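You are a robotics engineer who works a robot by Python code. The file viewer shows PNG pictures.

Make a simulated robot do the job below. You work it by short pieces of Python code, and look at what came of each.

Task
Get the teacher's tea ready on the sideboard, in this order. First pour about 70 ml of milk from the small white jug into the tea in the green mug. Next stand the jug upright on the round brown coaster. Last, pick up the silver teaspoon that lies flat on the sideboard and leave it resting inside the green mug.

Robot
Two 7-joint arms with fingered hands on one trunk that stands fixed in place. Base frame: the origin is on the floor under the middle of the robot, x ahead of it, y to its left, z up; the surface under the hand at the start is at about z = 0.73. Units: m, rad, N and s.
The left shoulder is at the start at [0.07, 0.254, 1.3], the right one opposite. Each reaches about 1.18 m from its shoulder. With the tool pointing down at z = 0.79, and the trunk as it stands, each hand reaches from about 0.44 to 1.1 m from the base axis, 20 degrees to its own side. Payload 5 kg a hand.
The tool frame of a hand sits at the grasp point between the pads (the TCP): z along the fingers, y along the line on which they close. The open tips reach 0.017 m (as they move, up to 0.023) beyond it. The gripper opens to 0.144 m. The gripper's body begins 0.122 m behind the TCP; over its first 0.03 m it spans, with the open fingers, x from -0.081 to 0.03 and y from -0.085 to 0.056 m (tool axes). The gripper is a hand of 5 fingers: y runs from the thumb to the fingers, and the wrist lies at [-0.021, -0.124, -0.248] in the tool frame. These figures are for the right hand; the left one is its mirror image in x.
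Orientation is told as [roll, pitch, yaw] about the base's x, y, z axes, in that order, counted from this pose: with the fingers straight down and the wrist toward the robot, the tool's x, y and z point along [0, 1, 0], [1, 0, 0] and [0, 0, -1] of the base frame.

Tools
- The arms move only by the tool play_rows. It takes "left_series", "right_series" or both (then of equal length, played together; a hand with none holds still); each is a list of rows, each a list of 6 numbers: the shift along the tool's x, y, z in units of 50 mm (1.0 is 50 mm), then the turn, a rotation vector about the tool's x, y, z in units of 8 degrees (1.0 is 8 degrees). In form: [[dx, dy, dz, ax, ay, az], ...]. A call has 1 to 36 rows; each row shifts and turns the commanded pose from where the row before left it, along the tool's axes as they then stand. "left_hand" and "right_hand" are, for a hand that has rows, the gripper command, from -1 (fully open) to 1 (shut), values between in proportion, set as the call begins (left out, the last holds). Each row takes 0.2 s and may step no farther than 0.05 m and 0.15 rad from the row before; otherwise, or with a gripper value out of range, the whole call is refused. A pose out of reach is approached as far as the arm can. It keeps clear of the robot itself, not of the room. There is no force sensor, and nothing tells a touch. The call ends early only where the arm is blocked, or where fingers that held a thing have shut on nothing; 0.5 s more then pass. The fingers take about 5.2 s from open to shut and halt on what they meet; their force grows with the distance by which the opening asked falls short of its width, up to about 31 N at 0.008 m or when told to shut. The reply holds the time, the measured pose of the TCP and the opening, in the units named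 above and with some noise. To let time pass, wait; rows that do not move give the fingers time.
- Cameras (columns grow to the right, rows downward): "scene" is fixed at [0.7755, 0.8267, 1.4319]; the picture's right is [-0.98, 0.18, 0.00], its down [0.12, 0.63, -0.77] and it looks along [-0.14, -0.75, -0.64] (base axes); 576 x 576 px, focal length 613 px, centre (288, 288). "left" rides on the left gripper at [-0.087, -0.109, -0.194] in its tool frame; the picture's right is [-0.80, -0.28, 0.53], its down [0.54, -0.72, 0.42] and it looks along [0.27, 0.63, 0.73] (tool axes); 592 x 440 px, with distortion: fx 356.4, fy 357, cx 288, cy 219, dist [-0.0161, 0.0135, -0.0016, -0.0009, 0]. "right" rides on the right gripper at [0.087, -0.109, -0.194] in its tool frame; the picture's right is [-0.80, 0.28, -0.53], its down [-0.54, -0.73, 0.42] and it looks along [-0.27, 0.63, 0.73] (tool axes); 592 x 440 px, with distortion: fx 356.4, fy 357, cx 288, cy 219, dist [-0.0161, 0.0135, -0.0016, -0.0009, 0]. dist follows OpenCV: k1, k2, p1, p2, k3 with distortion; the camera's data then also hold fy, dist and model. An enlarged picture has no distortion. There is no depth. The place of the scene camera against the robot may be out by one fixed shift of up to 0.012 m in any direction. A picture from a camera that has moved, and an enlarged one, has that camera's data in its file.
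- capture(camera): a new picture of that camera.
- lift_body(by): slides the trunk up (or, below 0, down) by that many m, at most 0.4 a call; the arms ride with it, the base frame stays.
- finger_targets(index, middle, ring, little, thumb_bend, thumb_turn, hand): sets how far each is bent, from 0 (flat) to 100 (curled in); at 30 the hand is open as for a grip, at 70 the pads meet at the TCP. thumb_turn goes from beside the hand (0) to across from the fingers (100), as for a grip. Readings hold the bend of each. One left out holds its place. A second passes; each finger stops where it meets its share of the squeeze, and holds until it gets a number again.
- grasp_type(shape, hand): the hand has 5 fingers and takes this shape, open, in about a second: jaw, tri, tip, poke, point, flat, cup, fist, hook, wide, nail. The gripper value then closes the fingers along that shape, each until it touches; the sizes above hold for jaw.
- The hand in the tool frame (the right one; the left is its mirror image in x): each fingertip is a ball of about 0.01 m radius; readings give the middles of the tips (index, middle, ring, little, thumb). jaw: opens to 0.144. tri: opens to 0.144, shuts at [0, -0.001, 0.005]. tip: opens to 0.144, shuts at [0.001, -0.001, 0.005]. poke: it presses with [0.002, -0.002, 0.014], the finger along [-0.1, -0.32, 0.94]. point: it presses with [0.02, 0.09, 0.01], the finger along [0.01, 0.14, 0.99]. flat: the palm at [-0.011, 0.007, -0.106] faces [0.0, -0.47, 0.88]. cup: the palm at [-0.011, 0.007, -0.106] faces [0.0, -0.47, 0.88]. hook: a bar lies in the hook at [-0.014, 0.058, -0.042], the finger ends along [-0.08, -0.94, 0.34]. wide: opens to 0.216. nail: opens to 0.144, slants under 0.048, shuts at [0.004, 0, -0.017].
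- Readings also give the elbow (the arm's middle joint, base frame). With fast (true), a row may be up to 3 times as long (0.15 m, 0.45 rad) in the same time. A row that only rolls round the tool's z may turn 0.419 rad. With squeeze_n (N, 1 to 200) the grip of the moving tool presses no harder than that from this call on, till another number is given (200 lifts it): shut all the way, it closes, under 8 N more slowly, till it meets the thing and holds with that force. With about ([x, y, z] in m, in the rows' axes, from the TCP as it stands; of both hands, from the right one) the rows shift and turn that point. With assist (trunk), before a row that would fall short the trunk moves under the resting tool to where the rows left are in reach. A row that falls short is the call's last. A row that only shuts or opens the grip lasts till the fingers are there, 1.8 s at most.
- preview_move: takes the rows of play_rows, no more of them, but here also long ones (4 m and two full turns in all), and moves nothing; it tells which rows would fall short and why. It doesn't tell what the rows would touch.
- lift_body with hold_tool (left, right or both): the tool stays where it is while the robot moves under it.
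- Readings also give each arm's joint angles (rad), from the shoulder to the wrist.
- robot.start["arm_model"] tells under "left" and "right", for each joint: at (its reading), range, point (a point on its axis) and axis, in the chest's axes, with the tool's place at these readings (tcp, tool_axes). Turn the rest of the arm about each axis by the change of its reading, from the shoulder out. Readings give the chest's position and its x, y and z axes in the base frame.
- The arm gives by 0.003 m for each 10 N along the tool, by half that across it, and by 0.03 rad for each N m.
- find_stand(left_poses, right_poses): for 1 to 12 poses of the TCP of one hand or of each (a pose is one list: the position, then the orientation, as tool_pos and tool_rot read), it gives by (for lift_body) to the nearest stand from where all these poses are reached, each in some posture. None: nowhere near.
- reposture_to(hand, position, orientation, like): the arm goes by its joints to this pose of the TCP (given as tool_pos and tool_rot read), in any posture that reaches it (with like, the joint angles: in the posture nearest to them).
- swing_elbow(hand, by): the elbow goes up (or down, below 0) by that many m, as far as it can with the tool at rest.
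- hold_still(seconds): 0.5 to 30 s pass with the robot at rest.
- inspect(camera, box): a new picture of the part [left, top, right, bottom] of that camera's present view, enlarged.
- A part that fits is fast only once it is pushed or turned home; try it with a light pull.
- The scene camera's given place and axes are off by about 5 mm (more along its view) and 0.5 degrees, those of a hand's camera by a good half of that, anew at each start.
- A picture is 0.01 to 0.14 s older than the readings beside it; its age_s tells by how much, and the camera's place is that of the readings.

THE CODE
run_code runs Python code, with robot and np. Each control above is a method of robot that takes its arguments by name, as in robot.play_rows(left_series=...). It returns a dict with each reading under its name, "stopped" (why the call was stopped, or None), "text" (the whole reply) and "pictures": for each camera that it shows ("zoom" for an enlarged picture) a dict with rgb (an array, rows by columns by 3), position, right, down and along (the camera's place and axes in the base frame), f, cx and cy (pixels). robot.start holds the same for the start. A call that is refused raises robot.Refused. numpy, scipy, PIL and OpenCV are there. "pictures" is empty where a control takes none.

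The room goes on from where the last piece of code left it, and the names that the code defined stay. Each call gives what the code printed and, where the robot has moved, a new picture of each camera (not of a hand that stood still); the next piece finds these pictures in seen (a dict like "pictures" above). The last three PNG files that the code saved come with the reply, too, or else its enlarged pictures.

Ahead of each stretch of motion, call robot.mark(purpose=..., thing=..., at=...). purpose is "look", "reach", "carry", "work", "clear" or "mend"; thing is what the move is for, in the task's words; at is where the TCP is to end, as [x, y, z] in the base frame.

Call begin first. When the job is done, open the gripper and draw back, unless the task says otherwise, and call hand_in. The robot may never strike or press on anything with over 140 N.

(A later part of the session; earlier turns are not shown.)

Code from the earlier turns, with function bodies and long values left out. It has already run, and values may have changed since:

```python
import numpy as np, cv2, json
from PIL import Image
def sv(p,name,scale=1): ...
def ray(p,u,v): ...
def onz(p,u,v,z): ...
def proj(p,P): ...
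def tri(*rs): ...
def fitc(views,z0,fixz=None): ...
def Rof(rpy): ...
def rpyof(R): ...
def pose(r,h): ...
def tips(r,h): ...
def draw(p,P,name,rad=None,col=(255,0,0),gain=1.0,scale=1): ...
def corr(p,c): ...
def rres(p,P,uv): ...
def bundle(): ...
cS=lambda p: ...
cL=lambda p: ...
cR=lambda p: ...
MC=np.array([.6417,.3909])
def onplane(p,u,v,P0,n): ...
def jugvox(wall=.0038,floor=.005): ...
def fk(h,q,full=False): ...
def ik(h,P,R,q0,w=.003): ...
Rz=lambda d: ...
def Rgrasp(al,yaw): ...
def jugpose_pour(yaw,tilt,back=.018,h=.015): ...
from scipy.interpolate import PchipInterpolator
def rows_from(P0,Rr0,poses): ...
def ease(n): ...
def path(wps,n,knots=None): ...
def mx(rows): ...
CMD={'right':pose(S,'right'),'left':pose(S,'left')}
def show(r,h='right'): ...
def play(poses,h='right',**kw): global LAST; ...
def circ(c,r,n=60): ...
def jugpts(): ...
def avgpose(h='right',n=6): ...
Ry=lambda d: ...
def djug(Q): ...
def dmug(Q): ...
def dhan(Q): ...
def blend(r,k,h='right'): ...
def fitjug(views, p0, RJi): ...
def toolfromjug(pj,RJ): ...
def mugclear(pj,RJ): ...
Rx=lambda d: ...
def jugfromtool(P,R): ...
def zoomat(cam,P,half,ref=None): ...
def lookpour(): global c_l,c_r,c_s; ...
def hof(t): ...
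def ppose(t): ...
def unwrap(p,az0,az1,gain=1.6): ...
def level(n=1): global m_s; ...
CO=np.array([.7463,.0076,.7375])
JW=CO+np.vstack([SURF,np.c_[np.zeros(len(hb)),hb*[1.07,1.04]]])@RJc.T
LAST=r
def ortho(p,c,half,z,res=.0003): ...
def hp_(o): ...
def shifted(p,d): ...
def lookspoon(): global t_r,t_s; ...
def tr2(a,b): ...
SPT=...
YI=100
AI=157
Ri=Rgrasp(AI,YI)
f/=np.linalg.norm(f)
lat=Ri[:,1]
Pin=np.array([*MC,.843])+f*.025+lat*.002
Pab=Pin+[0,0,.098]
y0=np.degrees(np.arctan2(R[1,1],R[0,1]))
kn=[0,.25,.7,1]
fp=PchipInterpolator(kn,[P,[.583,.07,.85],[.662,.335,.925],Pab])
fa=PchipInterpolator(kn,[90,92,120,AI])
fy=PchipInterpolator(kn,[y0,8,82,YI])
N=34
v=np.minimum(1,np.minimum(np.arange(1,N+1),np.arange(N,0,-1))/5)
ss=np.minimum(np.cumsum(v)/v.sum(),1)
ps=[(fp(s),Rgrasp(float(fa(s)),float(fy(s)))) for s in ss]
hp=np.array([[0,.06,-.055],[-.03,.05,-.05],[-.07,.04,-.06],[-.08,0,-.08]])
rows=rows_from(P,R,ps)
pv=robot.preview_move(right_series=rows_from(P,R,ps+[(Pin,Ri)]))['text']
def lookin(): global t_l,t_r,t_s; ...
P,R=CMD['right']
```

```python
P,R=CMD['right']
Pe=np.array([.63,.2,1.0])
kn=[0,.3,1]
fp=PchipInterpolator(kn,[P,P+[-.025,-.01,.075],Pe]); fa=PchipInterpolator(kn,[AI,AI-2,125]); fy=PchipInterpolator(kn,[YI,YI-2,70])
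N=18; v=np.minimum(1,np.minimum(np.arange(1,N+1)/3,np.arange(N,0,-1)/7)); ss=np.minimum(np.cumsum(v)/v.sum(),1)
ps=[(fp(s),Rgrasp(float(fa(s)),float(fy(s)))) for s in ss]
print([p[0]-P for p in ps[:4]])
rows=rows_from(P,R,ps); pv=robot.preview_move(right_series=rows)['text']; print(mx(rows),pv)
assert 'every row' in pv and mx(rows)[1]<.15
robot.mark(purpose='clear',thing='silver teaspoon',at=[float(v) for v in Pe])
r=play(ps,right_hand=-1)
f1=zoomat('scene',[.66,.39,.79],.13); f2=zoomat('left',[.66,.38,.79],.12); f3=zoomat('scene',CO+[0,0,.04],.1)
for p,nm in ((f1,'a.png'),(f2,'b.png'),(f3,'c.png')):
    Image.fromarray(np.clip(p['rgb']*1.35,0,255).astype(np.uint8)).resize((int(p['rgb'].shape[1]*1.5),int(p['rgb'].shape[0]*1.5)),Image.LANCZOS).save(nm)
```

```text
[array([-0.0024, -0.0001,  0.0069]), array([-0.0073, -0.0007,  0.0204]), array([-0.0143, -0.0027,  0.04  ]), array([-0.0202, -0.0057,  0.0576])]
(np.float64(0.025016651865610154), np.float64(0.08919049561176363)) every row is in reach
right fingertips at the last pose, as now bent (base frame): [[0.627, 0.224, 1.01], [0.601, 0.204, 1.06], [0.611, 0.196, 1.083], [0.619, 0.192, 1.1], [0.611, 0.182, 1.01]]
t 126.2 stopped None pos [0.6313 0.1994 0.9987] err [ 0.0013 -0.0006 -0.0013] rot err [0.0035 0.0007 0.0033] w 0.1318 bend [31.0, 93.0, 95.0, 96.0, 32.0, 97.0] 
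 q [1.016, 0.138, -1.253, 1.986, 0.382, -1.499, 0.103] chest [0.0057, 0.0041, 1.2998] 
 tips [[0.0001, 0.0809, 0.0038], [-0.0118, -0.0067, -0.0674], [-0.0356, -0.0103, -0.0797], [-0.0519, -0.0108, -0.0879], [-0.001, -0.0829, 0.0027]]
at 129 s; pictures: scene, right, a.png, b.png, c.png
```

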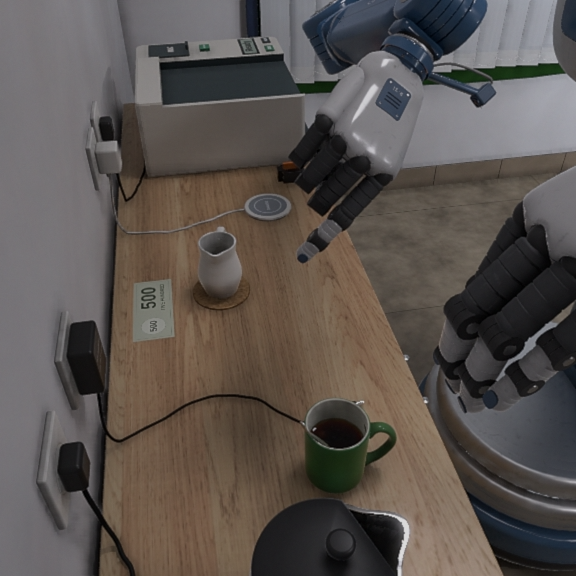

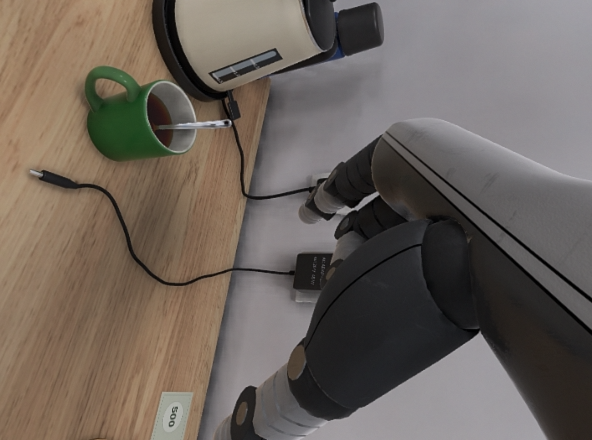

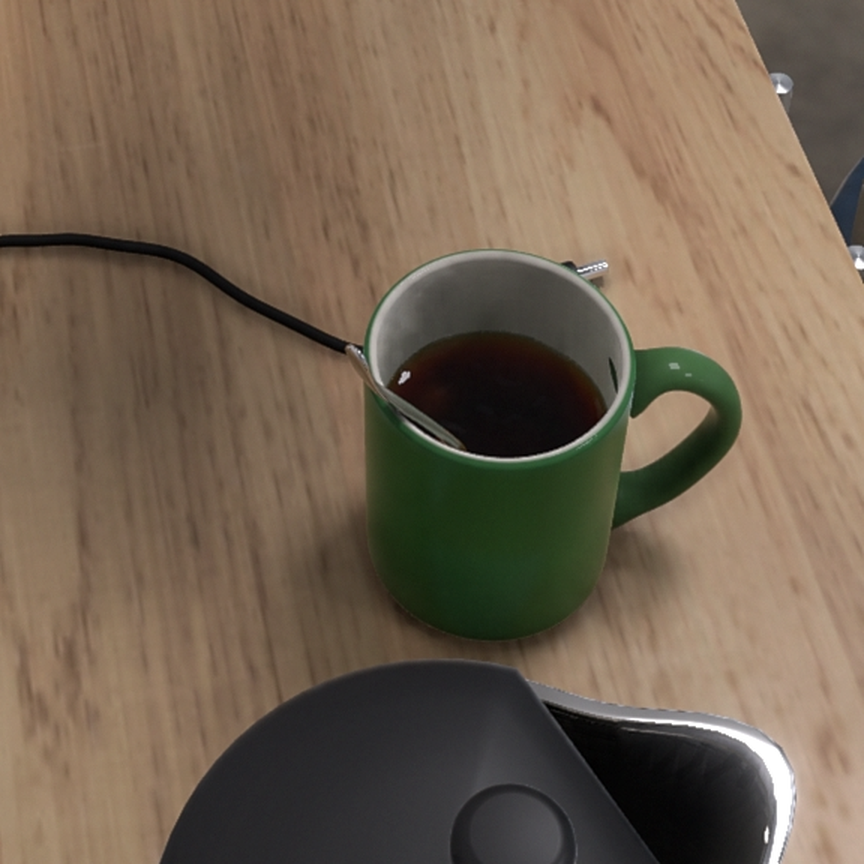

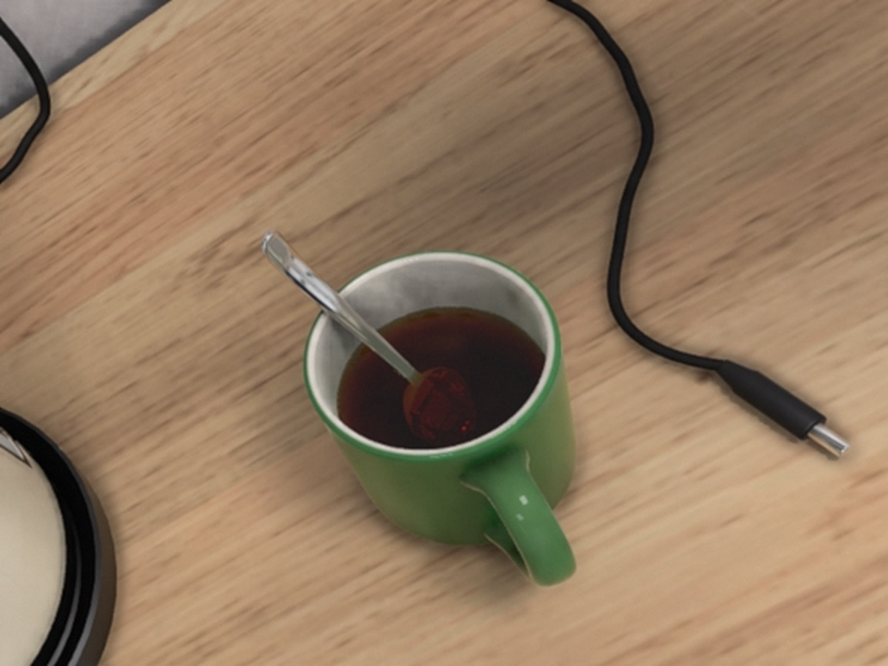

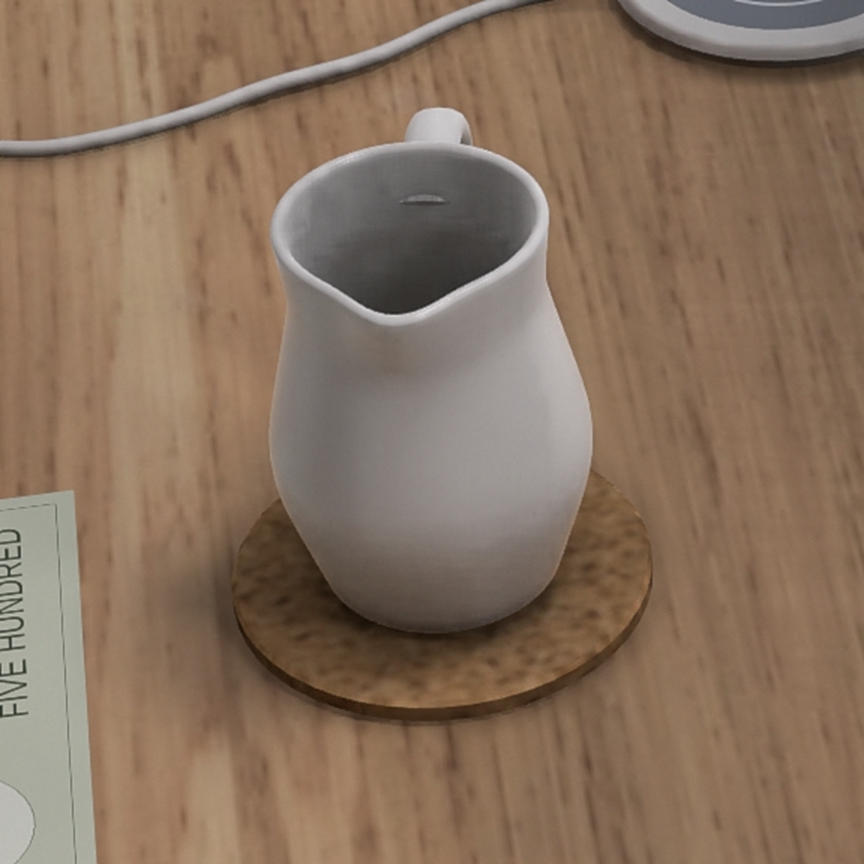

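Request:
hand_in()

```text
Handed in.
```

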